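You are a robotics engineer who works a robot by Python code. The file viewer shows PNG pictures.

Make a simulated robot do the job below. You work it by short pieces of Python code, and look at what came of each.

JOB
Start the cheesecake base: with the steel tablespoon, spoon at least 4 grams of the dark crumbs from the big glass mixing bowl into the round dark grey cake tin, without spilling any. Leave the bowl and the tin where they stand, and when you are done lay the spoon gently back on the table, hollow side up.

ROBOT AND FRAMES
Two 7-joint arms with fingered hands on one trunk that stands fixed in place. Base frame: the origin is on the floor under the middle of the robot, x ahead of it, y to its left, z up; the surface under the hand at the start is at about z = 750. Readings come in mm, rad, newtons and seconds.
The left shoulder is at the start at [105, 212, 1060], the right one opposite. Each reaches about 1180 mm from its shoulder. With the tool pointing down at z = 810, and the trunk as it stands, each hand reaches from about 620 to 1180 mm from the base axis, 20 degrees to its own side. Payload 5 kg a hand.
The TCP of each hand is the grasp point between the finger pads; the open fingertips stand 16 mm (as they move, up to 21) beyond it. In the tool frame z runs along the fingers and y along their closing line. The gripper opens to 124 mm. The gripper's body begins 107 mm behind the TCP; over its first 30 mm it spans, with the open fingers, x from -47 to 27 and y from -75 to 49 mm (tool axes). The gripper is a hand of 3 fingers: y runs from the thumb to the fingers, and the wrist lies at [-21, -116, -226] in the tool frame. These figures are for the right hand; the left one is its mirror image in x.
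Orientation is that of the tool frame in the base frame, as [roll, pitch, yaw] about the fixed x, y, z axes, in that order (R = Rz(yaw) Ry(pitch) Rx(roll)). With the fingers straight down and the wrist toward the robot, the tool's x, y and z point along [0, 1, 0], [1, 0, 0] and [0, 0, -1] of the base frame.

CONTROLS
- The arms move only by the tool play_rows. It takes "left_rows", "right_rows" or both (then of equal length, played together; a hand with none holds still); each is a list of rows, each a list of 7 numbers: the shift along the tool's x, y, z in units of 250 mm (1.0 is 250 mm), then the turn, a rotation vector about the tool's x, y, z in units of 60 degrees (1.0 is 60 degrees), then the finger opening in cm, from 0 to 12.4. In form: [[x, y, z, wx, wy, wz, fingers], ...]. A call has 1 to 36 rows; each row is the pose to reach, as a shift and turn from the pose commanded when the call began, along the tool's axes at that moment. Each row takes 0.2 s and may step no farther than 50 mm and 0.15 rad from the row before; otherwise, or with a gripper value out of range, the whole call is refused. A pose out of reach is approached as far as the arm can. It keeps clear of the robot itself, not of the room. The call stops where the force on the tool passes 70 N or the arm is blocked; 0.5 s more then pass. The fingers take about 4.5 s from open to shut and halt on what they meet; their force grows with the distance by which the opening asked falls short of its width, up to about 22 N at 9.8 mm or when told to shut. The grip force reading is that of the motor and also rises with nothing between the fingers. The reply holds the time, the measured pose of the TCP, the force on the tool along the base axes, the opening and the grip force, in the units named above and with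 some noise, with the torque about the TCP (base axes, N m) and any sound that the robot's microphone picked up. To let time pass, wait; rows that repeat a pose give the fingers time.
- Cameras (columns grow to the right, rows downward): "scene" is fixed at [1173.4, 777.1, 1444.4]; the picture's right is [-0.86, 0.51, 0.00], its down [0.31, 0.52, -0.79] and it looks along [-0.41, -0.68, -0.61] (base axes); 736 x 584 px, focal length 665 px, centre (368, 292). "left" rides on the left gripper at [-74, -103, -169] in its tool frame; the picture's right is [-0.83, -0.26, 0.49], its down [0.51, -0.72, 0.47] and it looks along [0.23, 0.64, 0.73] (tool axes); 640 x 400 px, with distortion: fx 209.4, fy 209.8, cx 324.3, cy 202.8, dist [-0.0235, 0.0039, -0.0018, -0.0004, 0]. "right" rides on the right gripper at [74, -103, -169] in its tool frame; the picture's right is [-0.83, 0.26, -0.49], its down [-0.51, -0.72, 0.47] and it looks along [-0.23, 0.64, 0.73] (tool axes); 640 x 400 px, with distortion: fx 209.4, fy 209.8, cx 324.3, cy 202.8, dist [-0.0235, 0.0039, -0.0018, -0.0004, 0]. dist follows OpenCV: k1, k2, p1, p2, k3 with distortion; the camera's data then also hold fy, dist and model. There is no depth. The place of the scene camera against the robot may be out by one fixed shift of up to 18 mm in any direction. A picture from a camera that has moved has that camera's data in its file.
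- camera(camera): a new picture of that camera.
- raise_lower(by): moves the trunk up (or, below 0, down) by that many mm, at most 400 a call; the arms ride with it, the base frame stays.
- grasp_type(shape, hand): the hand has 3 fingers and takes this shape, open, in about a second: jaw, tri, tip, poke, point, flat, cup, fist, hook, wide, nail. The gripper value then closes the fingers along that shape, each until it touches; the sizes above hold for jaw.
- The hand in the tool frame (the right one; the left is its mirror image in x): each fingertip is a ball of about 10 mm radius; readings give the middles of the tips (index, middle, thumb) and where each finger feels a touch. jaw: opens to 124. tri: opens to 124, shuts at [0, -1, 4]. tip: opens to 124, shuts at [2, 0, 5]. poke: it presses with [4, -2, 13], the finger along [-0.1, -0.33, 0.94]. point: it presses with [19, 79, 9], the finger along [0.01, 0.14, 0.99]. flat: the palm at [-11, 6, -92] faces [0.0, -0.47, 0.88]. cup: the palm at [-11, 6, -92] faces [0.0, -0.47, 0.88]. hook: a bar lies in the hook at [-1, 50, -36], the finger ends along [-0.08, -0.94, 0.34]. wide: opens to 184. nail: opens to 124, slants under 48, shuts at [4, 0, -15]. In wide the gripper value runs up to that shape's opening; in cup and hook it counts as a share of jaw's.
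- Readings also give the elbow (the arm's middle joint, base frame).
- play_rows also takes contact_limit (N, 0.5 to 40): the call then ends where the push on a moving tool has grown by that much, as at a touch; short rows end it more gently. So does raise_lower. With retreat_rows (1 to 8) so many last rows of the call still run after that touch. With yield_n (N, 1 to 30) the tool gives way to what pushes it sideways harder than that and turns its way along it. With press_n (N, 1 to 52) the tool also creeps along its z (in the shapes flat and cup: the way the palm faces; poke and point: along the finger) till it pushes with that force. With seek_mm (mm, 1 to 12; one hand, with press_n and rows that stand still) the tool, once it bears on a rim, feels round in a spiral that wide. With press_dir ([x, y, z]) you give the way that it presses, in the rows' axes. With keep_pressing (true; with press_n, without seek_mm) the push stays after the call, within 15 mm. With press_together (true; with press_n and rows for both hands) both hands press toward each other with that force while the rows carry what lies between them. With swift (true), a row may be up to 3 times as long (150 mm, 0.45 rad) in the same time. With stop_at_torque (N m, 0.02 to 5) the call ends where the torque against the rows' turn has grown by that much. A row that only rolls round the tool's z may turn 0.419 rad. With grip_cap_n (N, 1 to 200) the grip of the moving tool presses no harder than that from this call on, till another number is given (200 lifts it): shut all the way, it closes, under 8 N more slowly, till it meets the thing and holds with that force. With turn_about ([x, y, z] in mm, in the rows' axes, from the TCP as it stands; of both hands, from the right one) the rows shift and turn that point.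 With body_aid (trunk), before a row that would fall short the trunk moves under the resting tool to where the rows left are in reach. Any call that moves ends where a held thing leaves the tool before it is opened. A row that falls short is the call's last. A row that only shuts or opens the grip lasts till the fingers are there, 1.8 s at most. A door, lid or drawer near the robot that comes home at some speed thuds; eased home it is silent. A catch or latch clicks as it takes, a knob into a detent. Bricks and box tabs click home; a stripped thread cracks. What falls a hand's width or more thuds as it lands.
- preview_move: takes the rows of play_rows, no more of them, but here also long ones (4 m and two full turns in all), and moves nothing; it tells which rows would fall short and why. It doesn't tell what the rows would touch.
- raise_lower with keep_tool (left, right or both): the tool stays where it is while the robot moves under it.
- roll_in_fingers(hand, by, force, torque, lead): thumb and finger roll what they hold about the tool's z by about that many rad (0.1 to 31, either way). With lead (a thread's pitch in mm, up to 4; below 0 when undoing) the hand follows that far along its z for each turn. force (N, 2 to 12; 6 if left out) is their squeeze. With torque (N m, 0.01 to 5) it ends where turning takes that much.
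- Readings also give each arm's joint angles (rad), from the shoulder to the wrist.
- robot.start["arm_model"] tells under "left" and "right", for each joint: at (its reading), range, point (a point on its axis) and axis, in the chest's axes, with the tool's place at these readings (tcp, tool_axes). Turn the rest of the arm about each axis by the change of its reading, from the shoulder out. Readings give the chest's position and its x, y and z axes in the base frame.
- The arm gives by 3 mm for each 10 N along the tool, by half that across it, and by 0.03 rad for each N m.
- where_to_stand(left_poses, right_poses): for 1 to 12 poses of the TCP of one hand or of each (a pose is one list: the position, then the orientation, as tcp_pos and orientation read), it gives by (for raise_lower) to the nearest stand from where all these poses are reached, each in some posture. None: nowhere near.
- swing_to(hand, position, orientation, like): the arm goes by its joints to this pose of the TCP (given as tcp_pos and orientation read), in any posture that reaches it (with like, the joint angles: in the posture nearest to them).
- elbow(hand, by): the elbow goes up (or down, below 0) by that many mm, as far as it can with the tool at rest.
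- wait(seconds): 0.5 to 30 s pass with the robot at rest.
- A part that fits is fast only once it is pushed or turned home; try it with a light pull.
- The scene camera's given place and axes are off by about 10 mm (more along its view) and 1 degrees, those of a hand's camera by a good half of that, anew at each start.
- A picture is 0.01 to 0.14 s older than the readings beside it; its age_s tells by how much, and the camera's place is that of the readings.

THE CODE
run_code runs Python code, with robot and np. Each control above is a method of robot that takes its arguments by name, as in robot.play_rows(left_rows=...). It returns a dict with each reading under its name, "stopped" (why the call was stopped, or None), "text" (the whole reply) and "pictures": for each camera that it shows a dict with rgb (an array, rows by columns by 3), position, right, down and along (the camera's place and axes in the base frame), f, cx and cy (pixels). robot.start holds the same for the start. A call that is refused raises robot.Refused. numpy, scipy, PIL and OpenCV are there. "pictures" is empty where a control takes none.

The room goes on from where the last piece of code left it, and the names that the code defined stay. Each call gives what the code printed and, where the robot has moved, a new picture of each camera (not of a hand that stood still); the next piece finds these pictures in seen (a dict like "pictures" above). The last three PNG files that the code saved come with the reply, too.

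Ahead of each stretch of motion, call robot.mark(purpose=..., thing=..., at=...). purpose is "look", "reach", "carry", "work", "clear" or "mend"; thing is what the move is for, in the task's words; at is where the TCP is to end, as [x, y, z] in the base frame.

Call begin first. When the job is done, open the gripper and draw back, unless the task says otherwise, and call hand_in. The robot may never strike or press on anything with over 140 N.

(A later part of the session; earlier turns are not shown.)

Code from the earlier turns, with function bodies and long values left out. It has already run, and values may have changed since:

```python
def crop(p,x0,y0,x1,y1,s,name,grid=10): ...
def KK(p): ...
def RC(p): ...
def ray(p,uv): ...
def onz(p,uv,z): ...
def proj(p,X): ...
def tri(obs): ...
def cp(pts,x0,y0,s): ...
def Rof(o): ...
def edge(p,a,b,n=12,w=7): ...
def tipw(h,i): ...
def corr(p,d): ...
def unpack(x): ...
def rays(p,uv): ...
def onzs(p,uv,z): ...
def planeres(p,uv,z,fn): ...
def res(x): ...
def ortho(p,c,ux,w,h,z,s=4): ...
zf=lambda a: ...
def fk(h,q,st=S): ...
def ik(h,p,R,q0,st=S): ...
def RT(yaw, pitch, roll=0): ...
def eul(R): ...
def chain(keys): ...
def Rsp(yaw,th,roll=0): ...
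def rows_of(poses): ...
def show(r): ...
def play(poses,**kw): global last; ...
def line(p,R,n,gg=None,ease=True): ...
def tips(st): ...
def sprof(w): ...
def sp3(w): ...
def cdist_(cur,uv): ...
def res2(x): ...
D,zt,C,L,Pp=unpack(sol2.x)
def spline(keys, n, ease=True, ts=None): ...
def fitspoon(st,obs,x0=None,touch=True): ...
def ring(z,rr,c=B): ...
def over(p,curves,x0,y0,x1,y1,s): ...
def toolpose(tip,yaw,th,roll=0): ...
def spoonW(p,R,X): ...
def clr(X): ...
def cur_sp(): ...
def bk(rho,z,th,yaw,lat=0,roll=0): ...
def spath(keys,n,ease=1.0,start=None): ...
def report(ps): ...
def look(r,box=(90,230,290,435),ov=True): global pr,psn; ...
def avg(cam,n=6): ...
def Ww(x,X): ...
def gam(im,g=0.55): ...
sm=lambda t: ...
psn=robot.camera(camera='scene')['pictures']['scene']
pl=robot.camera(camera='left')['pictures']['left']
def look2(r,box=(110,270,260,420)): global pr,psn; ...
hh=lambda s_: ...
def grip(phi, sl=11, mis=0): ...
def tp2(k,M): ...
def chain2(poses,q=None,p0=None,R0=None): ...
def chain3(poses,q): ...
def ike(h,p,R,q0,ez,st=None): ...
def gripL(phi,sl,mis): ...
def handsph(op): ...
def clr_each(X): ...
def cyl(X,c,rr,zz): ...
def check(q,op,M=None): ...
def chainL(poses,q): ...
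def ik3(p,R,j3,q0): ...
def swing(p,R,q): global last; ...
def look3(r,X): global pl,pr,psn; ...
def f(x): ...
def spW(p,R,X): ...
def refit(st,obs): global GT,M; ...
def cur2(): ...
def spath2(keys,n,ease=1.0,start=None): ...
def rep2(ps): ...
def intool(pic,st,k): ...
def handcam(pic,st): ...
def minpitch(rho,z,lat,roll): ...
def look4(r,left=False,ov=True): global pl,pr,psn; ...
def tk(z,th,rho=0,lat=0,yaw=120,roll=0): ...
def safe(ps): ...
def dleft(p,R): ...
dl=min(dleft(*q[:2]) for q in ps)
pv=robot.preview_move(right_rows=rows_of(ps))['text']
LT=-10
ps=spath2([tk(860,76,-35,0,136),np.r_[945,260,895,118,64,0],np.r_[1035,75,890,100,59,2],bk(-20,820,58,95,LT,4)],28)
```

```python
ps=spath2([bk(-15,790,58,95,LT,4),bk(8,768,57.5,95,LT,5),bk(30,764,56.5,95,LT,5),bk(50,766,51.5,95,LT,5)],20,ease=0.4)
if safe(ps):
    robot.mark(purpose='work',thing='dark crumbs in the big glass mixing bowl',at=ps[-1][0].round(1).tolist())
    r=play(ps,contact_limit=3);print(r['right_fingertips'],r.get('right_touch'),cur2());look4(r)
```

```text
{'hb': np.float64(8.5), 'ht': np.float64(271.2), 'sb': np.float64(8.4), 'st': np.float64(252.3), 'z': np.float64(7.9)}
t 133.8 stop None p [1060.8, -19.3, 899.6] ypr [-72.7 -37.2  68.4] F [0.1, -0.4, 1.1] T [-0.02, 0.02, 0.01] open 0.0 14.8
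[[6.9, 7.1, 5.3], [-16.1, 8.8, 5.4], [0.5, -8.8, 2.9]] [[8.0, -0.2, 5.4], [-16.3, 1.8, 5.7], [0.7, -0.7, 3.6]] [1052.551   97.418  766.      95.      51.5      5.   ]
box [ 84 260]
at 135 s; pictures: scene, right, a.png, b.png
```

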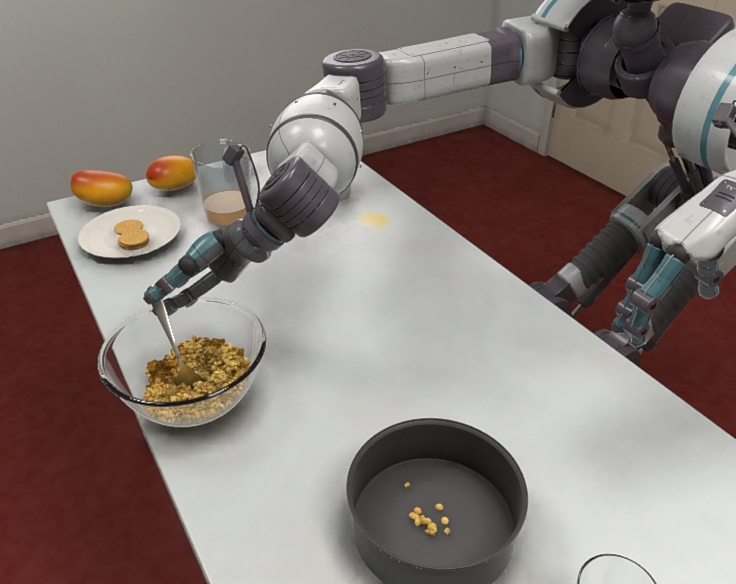

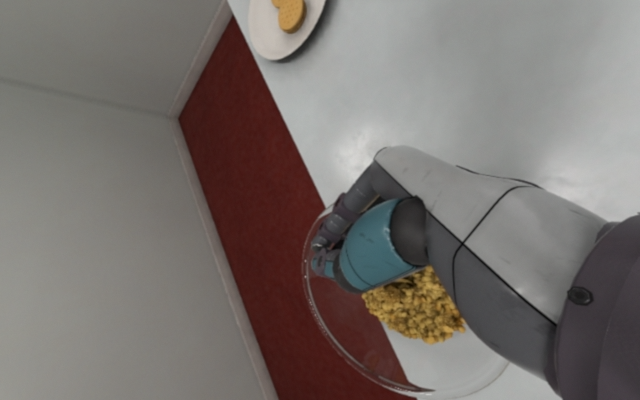

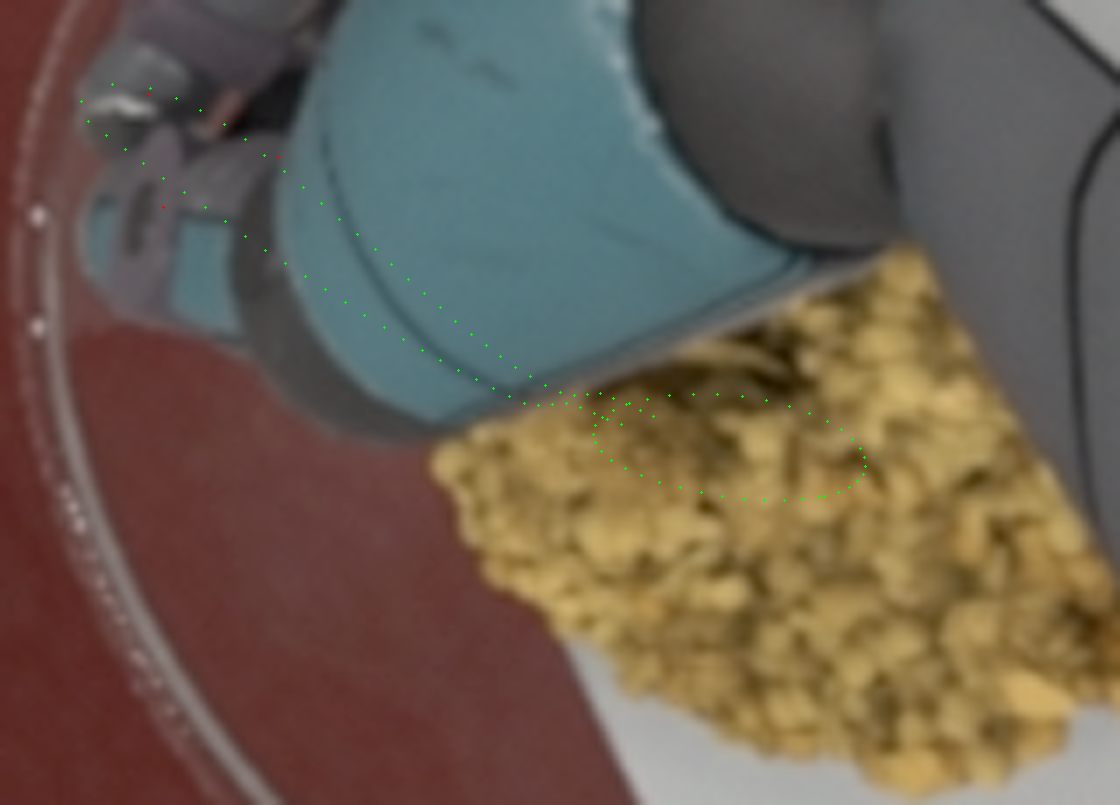

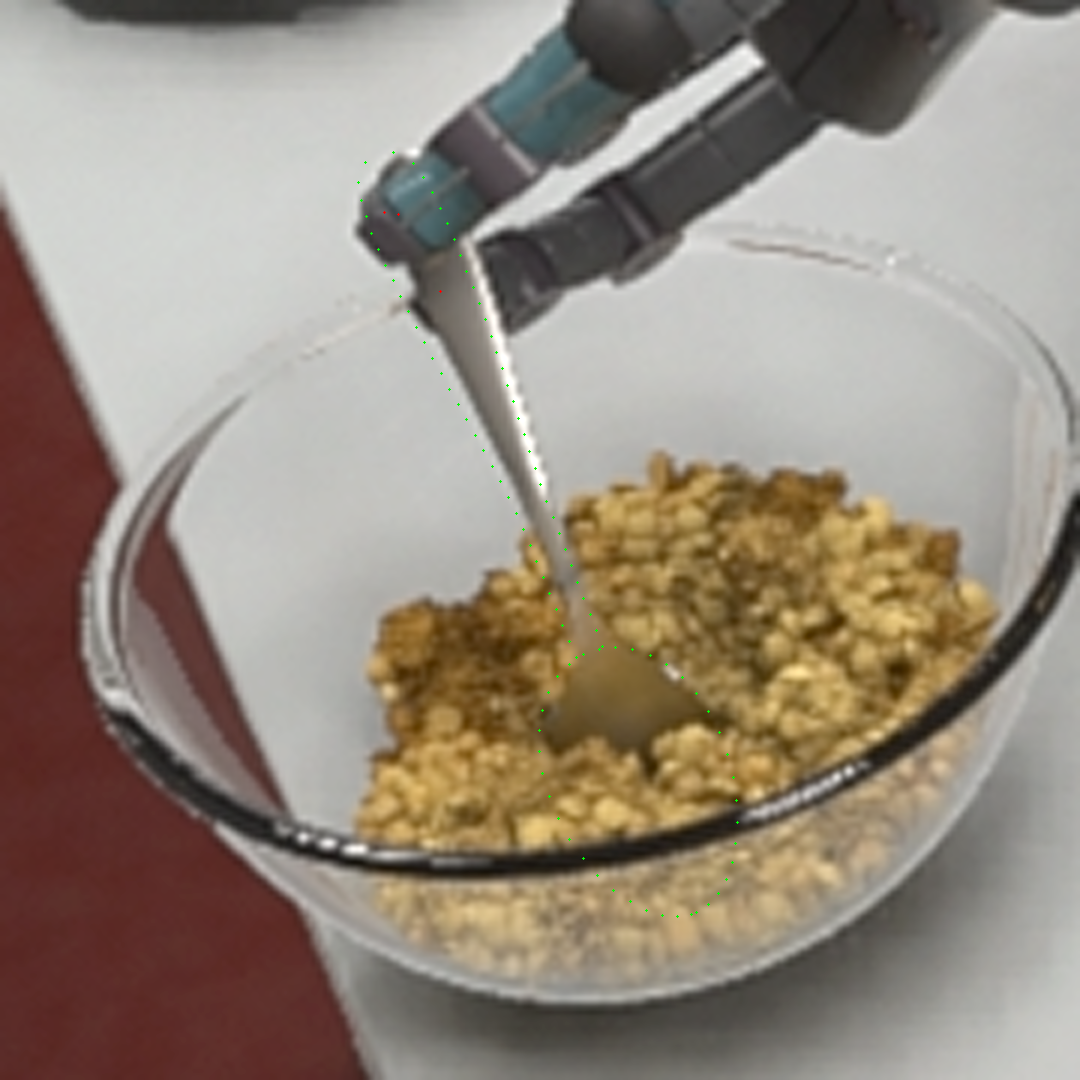

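```python
ps=spath2([bk(54,778,48,95,LT,5),bk(60,795,43,95,LT,5),bk(65,815,36,95,LT,4),bk(65,845,25,95,LT,2),bk(56,885,10,96,-5,0),bk(42,930,-4,98,0,0)],26,ease=0.7)
if safe(ps):
    r=play(ps);print(r['right_fingertips'],r.get('right_touch'),cur2());look4(r,True,False)
```

```text
{'hb': np.float64(2.4), 'ht': np.float64(276.3), 'sb': np.float64(10.3), 'st': np.float64(239.1), 'z': np.float64(12.4)}
t 145.2 stop None p [1063.5, -84.4, 907.7] ypr [-70.5  16.7  84.3] F [-0.1, 0.6, -0.1] T [-0.05, 0.04, 0.03] open 0.0 15.4
[[7.8, 7.3, 4.7], [-14.8, 8.7, 4.5], [1.3, -9.9, 3.3]] [[6.7, -0.1, 4.9], [-15.4, 1.0, 4.3], [0.7, -1.6, 4.4]] [1041.102   88.328  930.      98.      -4.       0.   ]
box [ 68 198]
lbox [358   0]
at 146 s; pictures: scene, right, a.png, b.png, c.png
```

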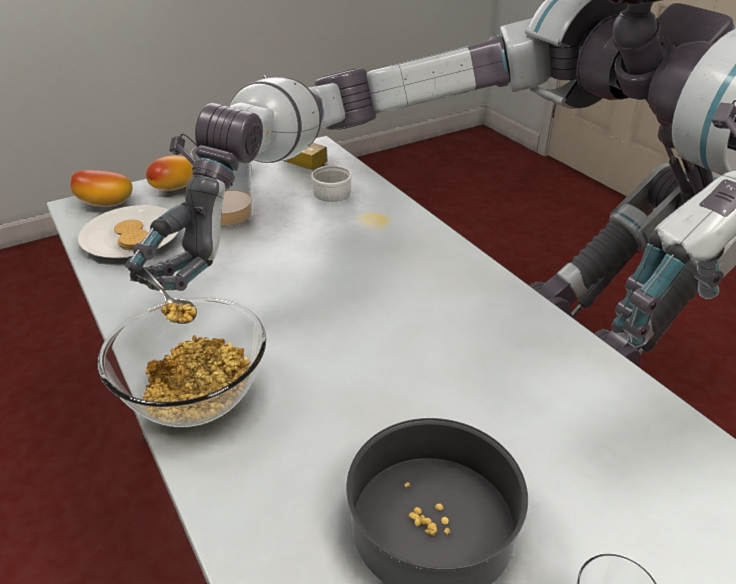

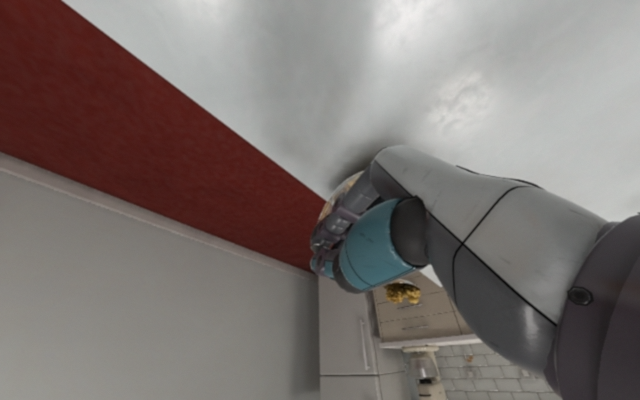

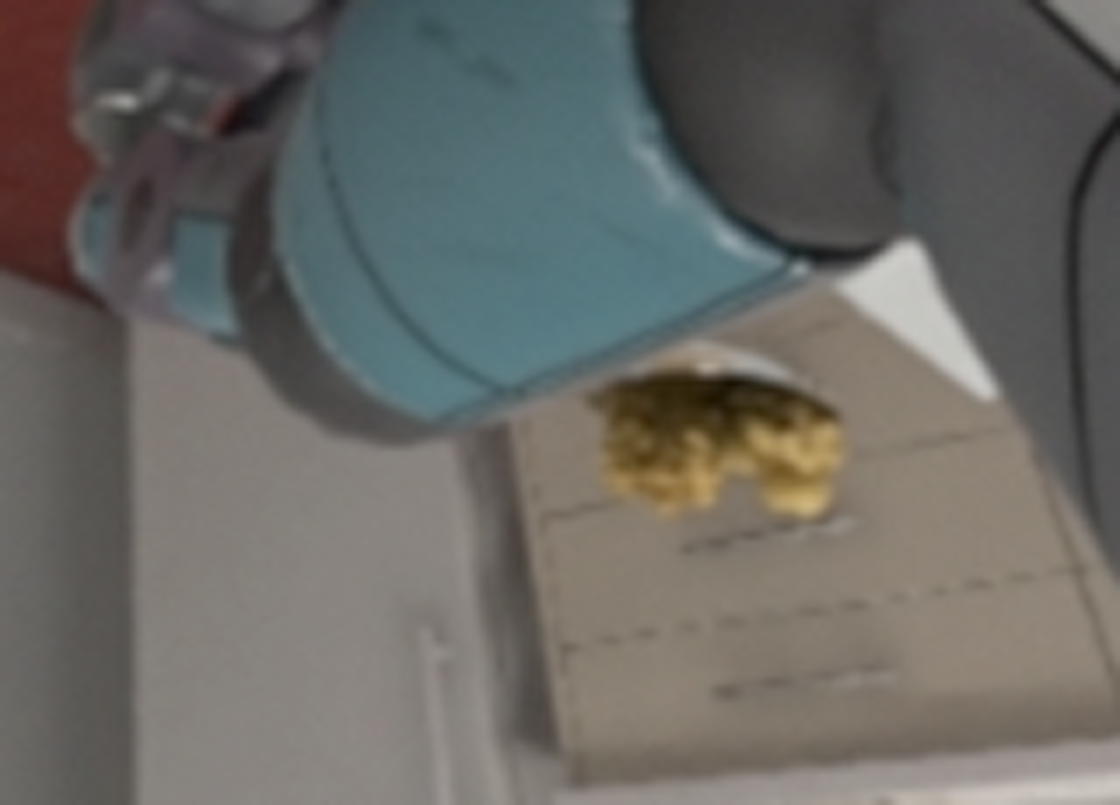

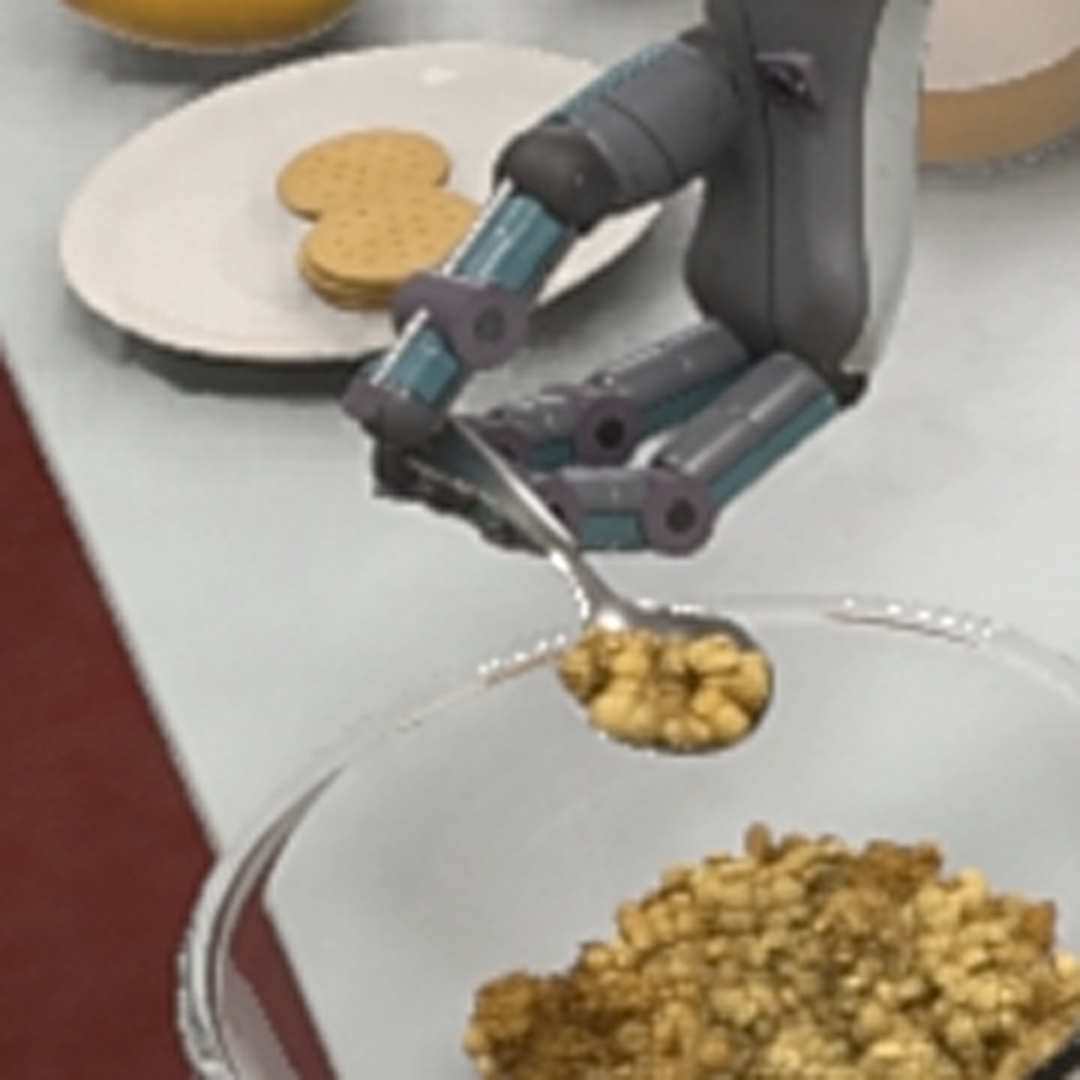

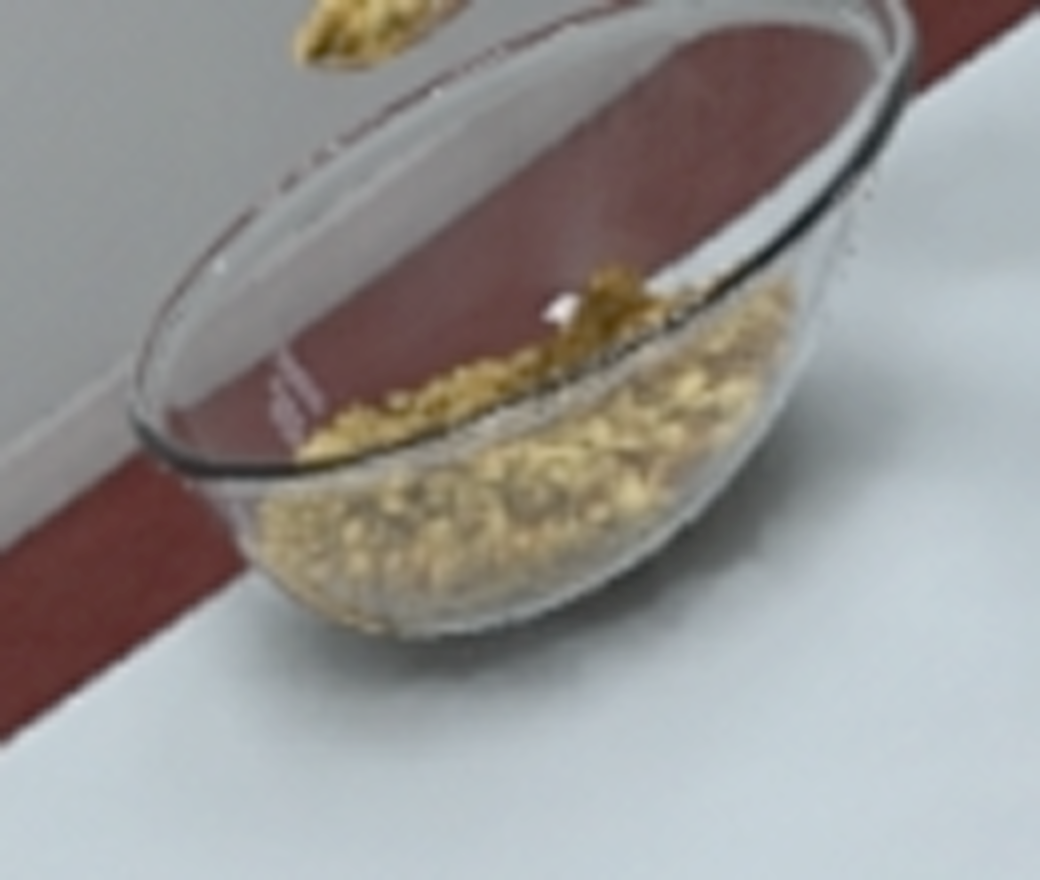

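```python
ps=spath2([np.r_[1010,150,950,105,-4,-2],np.r_[925,300,945,117,-4,-2],tk(895,-2,10,0,124,-1)],30)
if safe(ps):
    robot.mark(purpose='carry',thing='dark crumbs to the round dark grey cake tin',at=ps[-1][0].round(1).tolist())
    r=play(ps);print(r['right_fingertips'],r.get('right_touch'));look4(r,True,False)
```

```text
{'hb': np.float64(10.1), 'ht': np.float64(37.1), 'sb': np.float64(55.8), 'st': np.float64(64.3), 'z': np.float64(116.6)}
t 151.8 stop None p [960.0, 266.7, 878.9] ypr [-44.5  14.4  84.7] F [0.8, 0.7, -1.1] T [-0.02, -0.06, -0.02] open 0.0 14.9
[[8.7, 6.8, 4.8], [-14.8, 8.7, 4.5], [1.3, -9.9, 3.3]] [[7.8, -0.4, 5.2], [-15.9, 0.8, 4.4], [1.0, -1.7, 3.7]]
box [280 335]
lbox [259  58]
at 152 s; pictures: scene, right, a.png, b.png, c.png
```

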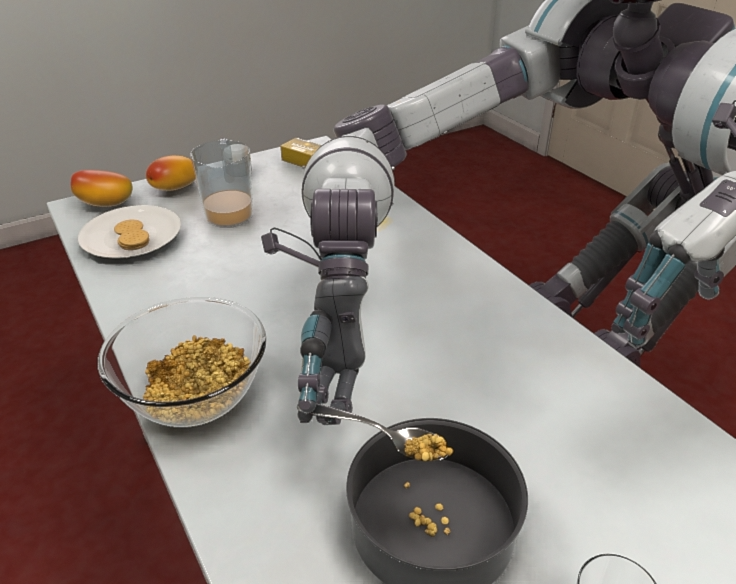

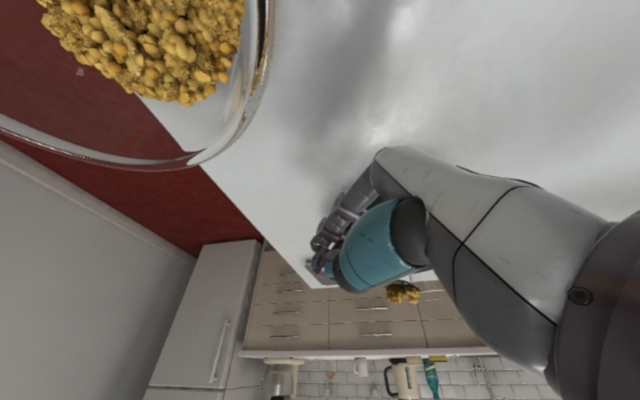

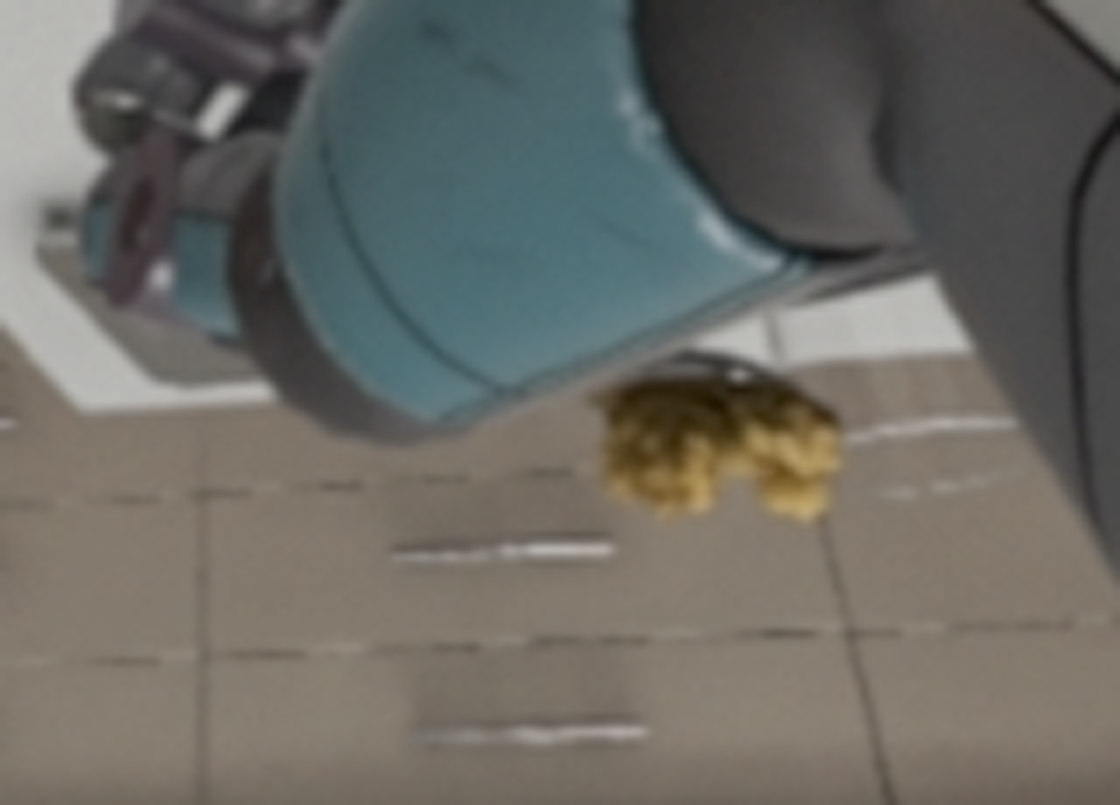

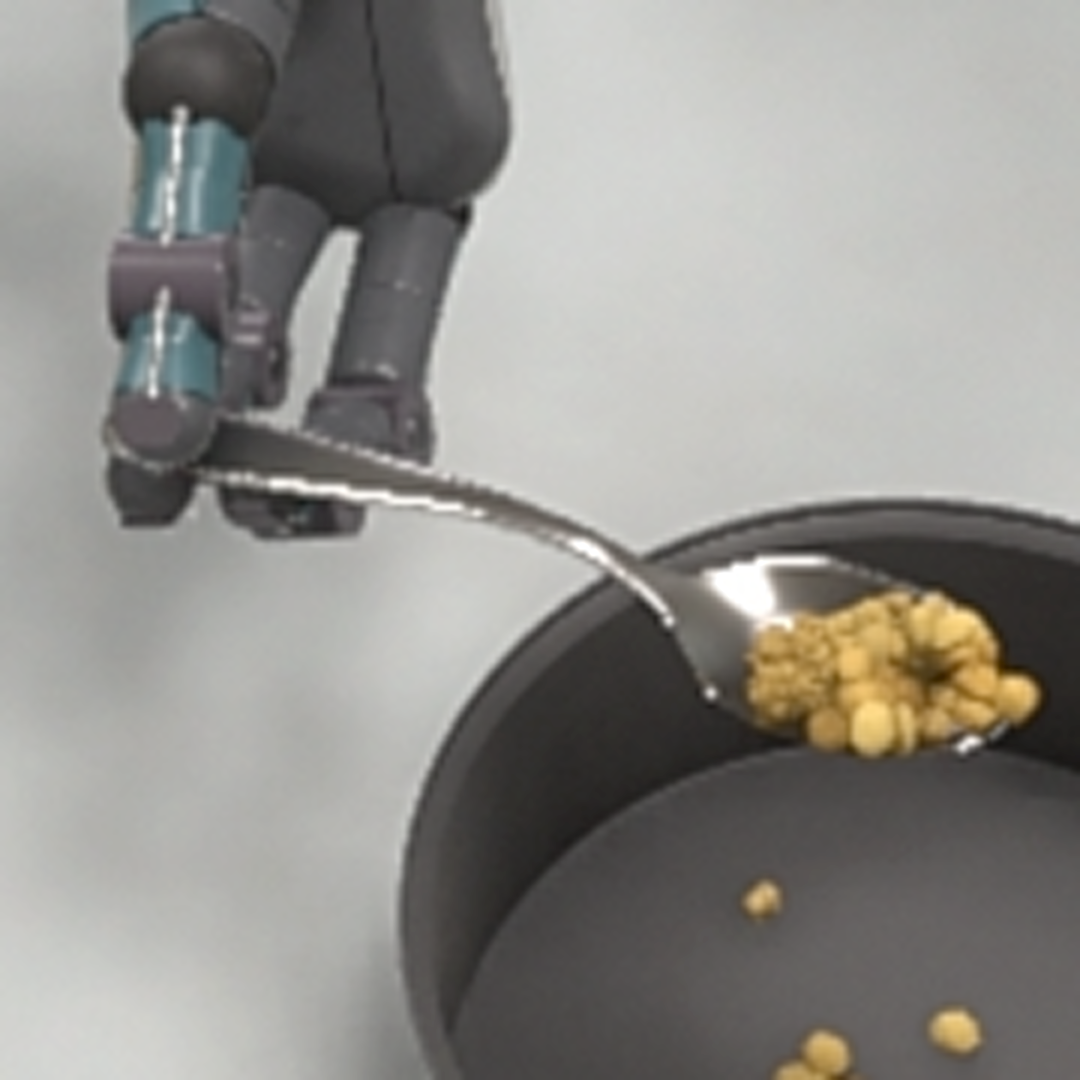

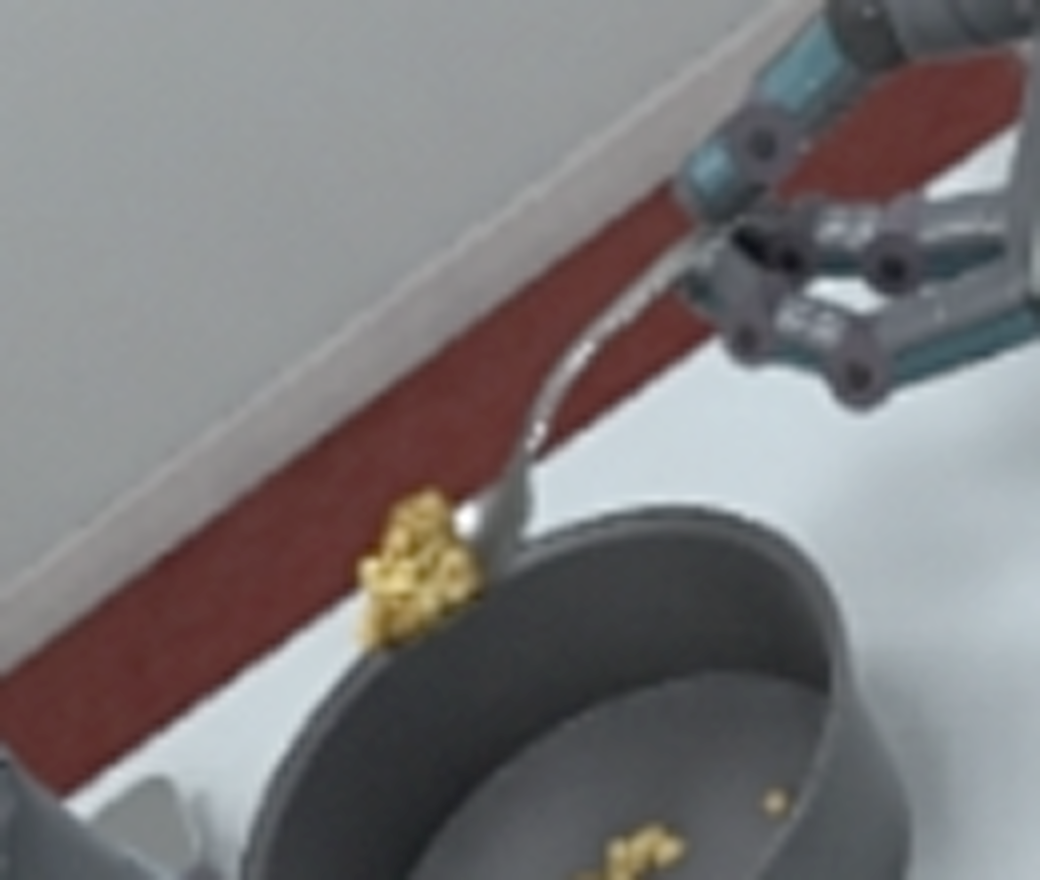

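```python
DUMP=[tk(850,4,12,0,124),tk(806,20,12,0,126),tk(786,40,8,0,130),tk(782,63,-5,0,137),tk(784,87,-25,0,146)]
ps=spath2(DUMP,24)
if safe(ps) and min(dleft(*q[:2]) for q in ps)>25:
    robot.mark(purpose='work',thing='dark crumbs into the round dark grey cake tin',at=ps[-1][0].round(1).tolist())
    r=play(ps);print(r['right_fingertips'],r.get('right_touch'));look4(r,True,False);crop(psn,335,405,545,584,5,'b.png',0)
```

```text
{'hb': np.float64(75.3), 'ht': np.float64(27.5), 'sb': np.float64(100.1), 'st': np.float64(19.7), 'z': np.float64(25.9)}
t 157.0 stop None p [905.4, 380.3, 958.9] ypr [  1.9 -70.9  46.4] F [0.0, -0.2, -0.4] T [-0.02, 0.01, 0.01] open 0.0 14.8
[[8.7, 6.8, 4.8], [-15.5, 8.4, 4.1], [1.3, -9.9, 3.3]] [[8.9, -0.3, 4.9], [-15.6, -0.5, 3.5], [1.7, -2.1, 4.4]]
box [317 366]
lbox [254  79]
at 157 s; pictures: scene, right, a.png, c.png, b.png
```

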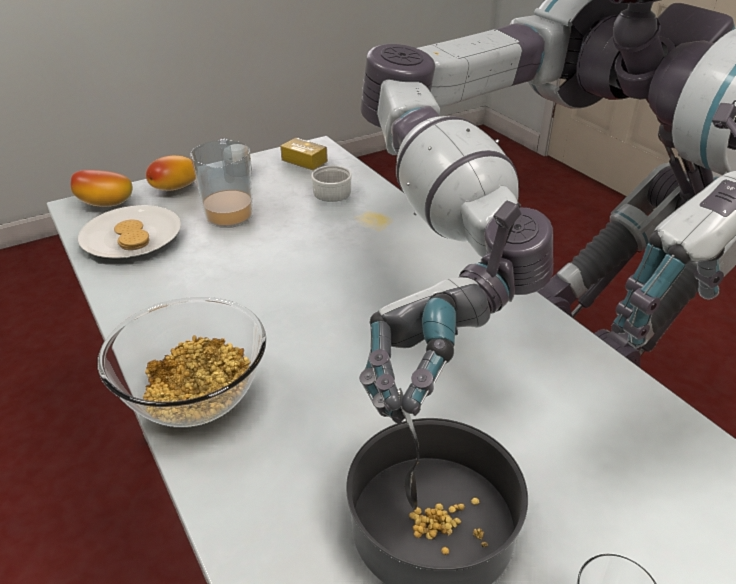

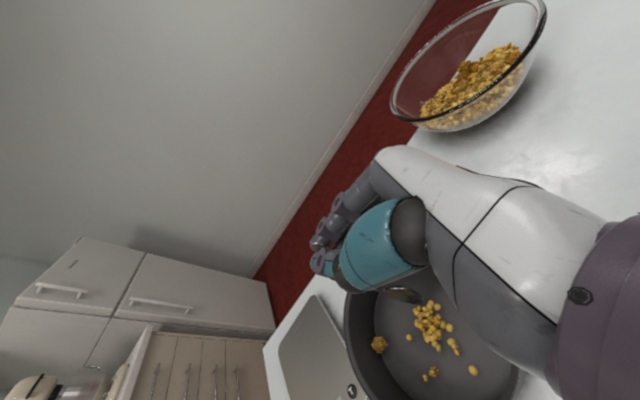

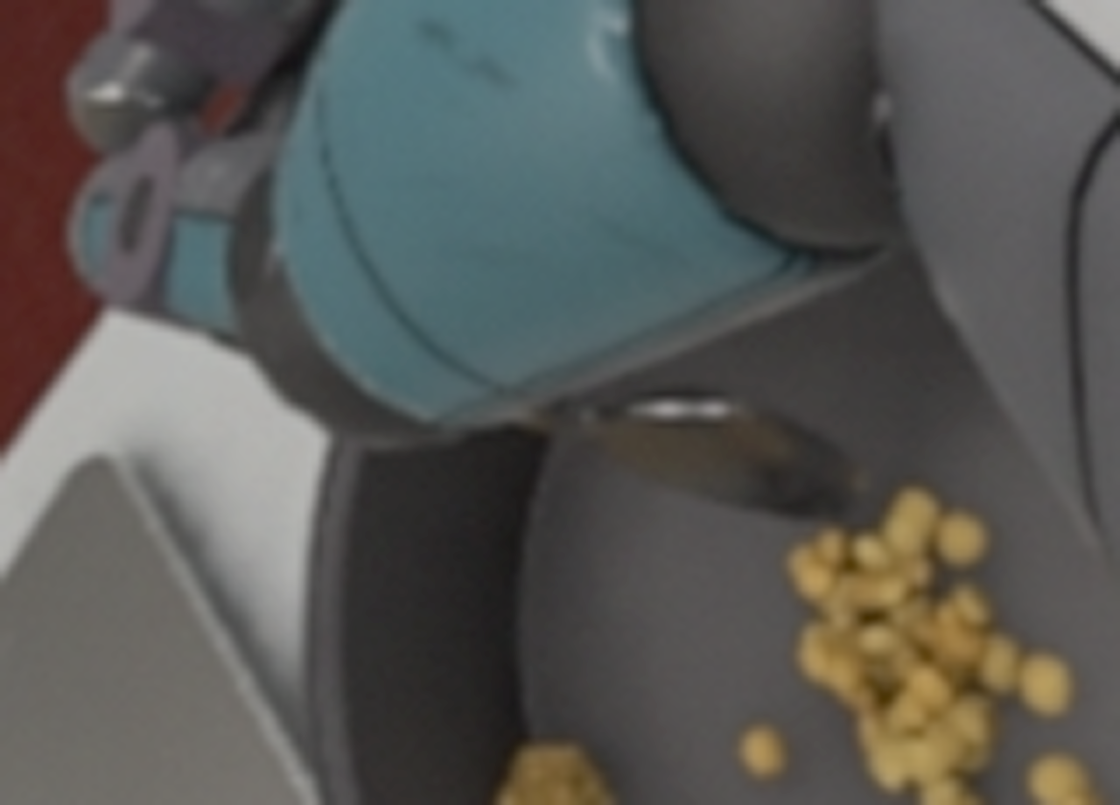

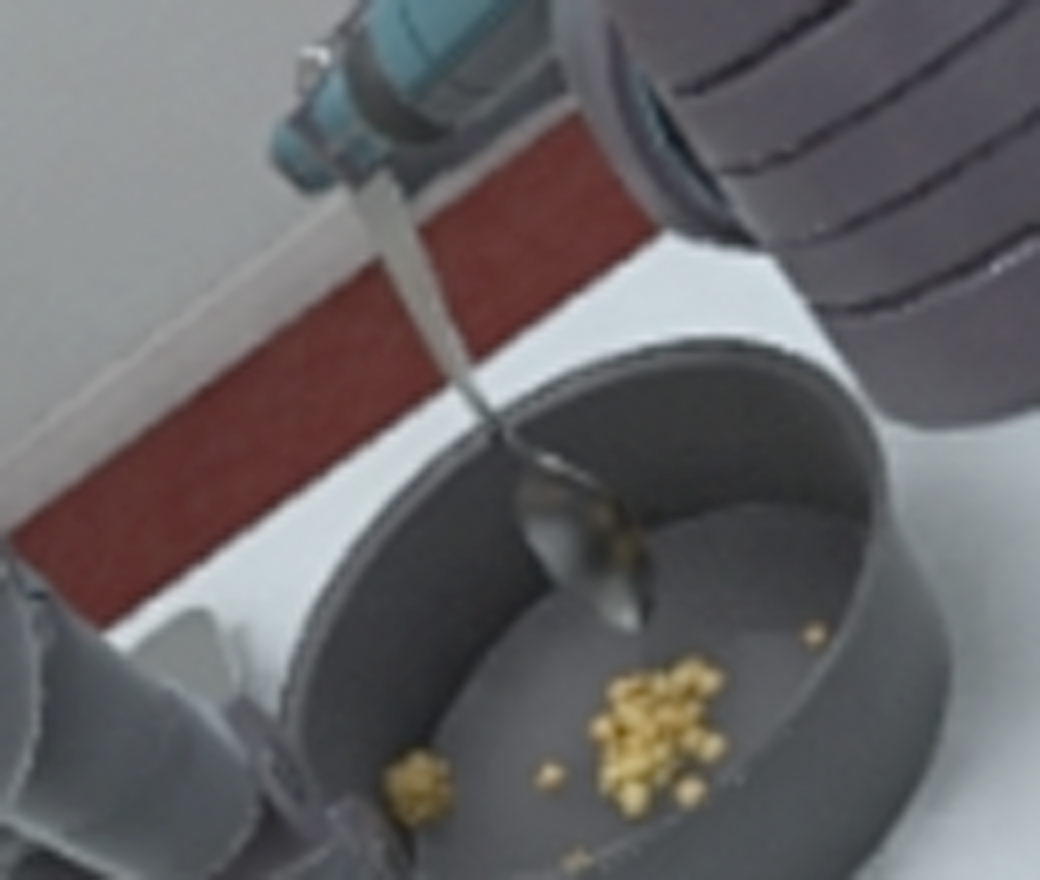

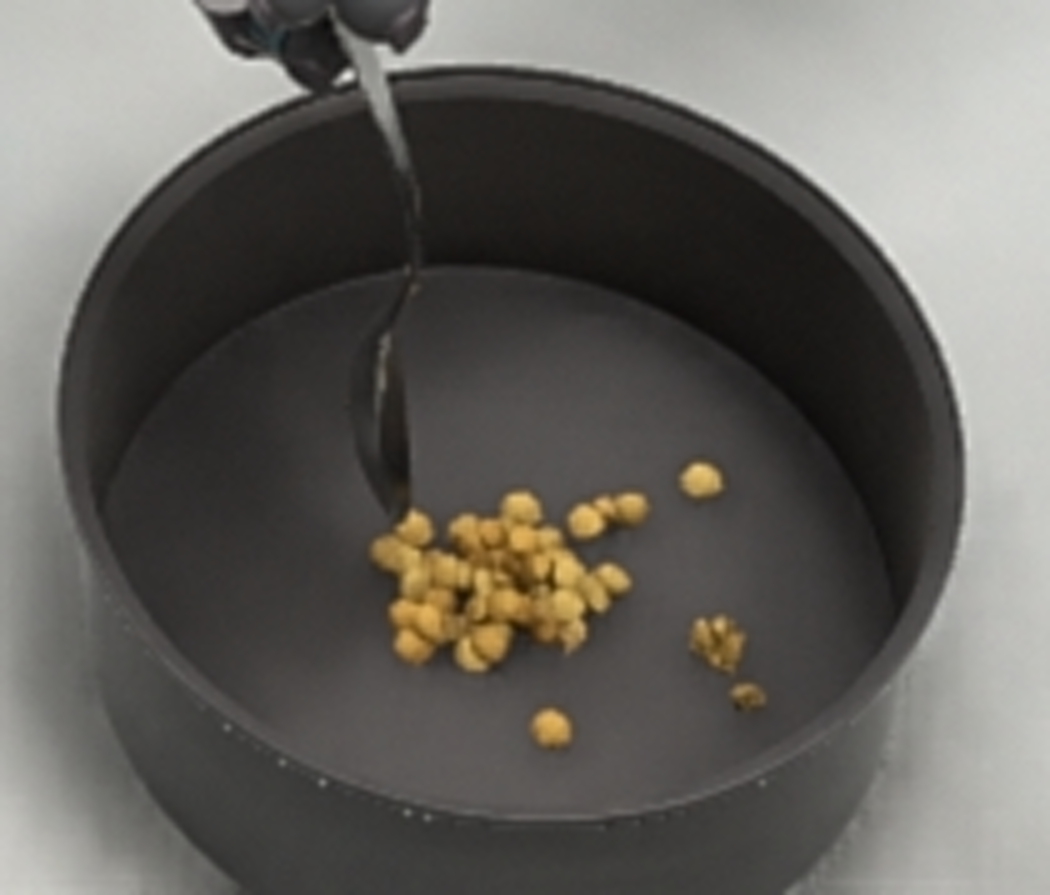

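```python
LT=16
ps=spath2([tk(860,76,-35,0,136),np.r_[940,260,895,118,64,0],np.r_[1015,75,890,100,59,2],bk(-20,820,58,95,LT,5)],26)
if safe(ps) and min(dleft(*q[:2]) for q in ps)>25:
    robot.mark(purpose='carry',thing='steel tablespoon to the big glass mixing bowl',at=ps[-1][0].round(1).tolist())
    r=play(ps)
    ps=spath2([bk(-15,790,57,95,LT,5),bk(8,768,55,95,LT,6),bk(30,764,56,95,LT-2,6),bk(48,766,54,95,LT-6,6)],20,ease=0.4)
    if not r['stopped'] and safe(ps):
        robot.mark(purpose='work',thing='dark crumbs in the big glass mixing bowl',at=ps[-1][0].round(1).tolist())
        r=play(ps,contact_limit=3)
    print(r['right_fingertips'],r.get('right_touch'),cur2());look4(r)
```

```text
{'hb': np.float64(73.9), 'ht': np.float64(101.2), 'sb': np.float64(41.3), 'st': np.float64(55.4), 'z': np.float64(30.5)}
t 162.4 stop None p [1039.2, -77.4, 963.6] ypr [-71.3 -43.6  66.4] F [0.2, 0.4, 0.2] T [-0.02, 0.0, 0.03] open 0.0 15.0
{'hb': np.float64(6.1), 'ht': np.float64(267.3), 'sb': np.float64(8.9), 'st': np.float64(246.1), 'z': np.float64(7.9)}
t 167.3 stop None p [1039.3, -17.4, 902.1] ypr [-72.4 -39.4  66.8] F [0.4, -1.8, 0.5] T [-0.02, -0.02, -0.01] open 0.0 15.2
[[9.5, 7.6, 4.8], [-15.9, 9.5, 5.0], [-0.2, -9.1, 3.3]] [[7.8, -0.2, 4.7], [-16.0, 1.9, 5.5], [0.7, -0.7, 4.0]] [1032.802   93.683  766.      95.      54.       6.   ]
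box [ 98 255]
at 169 s; pictures: scene, right, a.png, b.png
```

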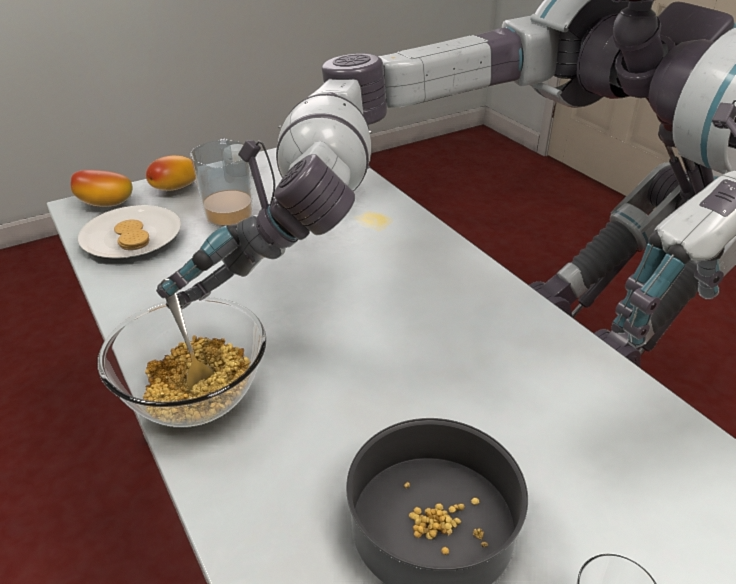

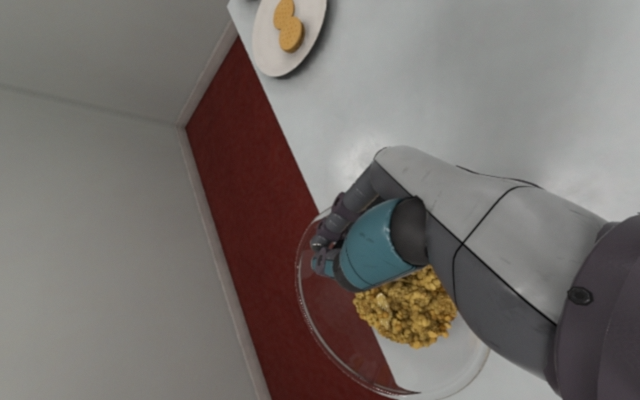

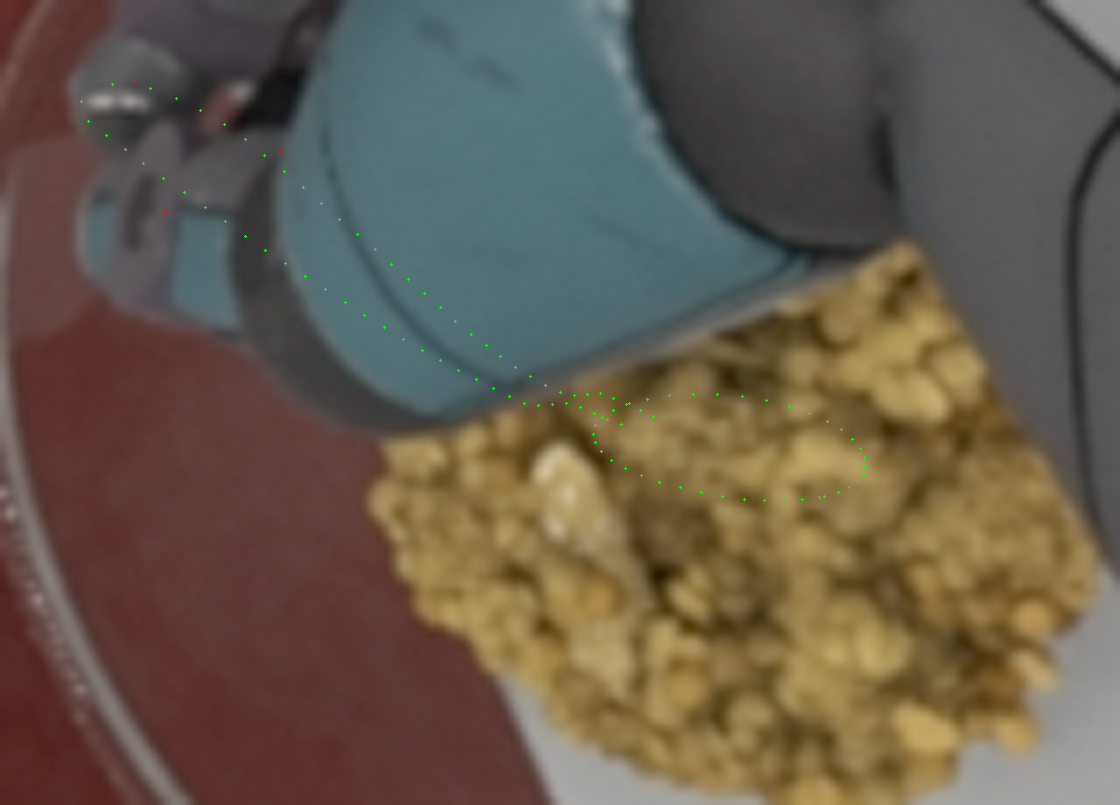

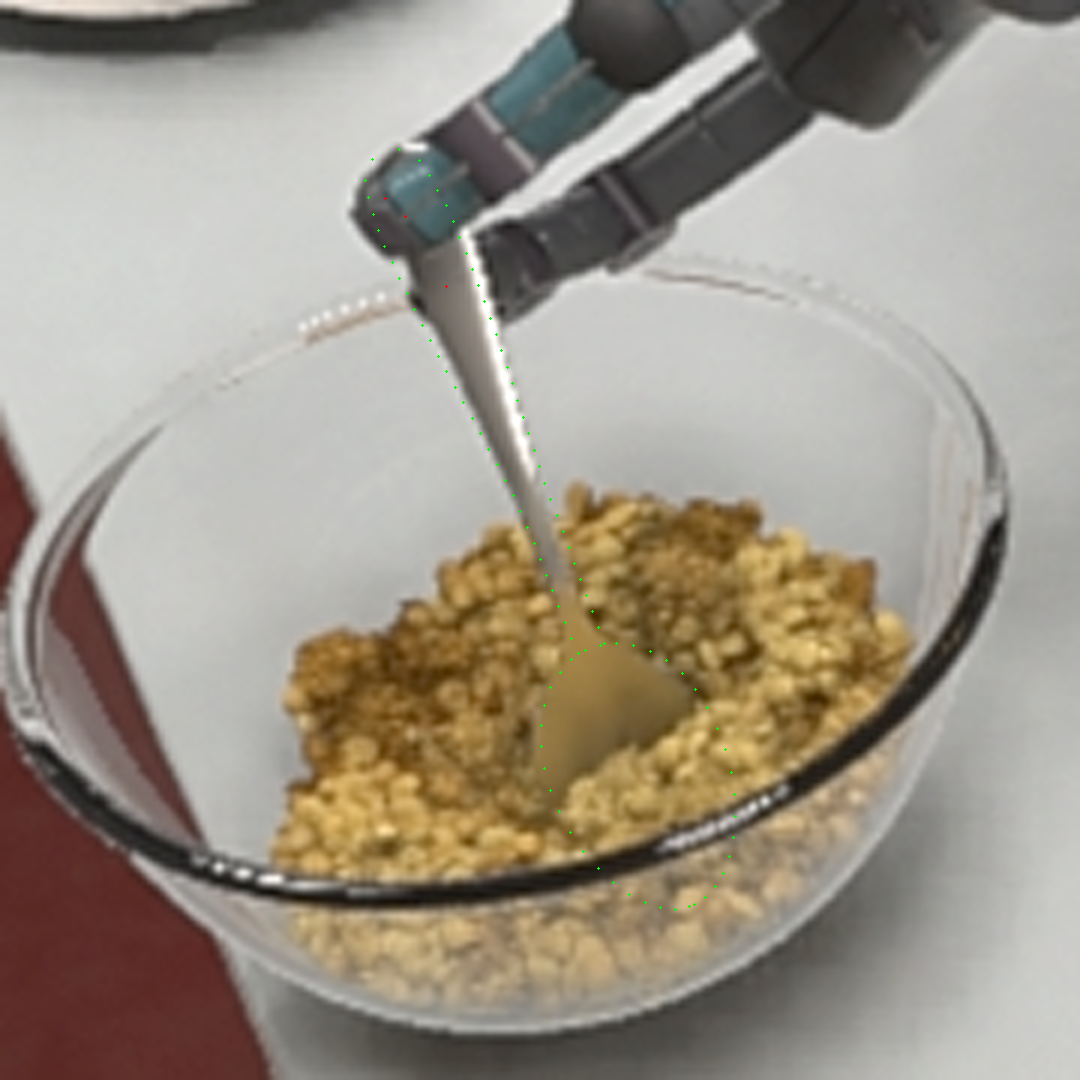

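```python
ps=spath2([bk(52,778,50,95,8,6),bk(59,795,44.5,95,5,5),bk(65,815,37,95,2,4),bk(65,845,27,95,0,2),bk(56,885,12,96,0,0),bk(42,932,-3,98,0,0)],26,ease=0.7)
if safe(ps):
    r=play(ps);print(r['right_fingertips'],r.get('right_touch'),cur2());look4(r,True,False)
```

```text
{'hb': np.float64(7.9), 'ht': np.float64(270.5), 'sb': np.float64(11.1), 'st': np.float64(234.0), 'z': np.float64(12.3)}
t 178.8 stop None p [1063.0, -85.0, 911.0] ypr [-70.2  15.4  84.2] F [0.1, 0.6, -0.1] T [-0.06, -0.05, -0.01] open 0.0 14.6
[[9.5, 7.6, 4.8], [-15.9, 9.5, 5.0], [0.8, -10.3, 3.9]] [[8.1, 0.5, 4.6], [-16.1, 0.9, 5.1], [0.3, -2.0, 3.5]] [1041.102   88.328  932.      98.      -3.       0.   ]
box [ 68 197]
lbox [358   0]
at 179 s; pictures: scene, right, a.png, b.png, c.png
```

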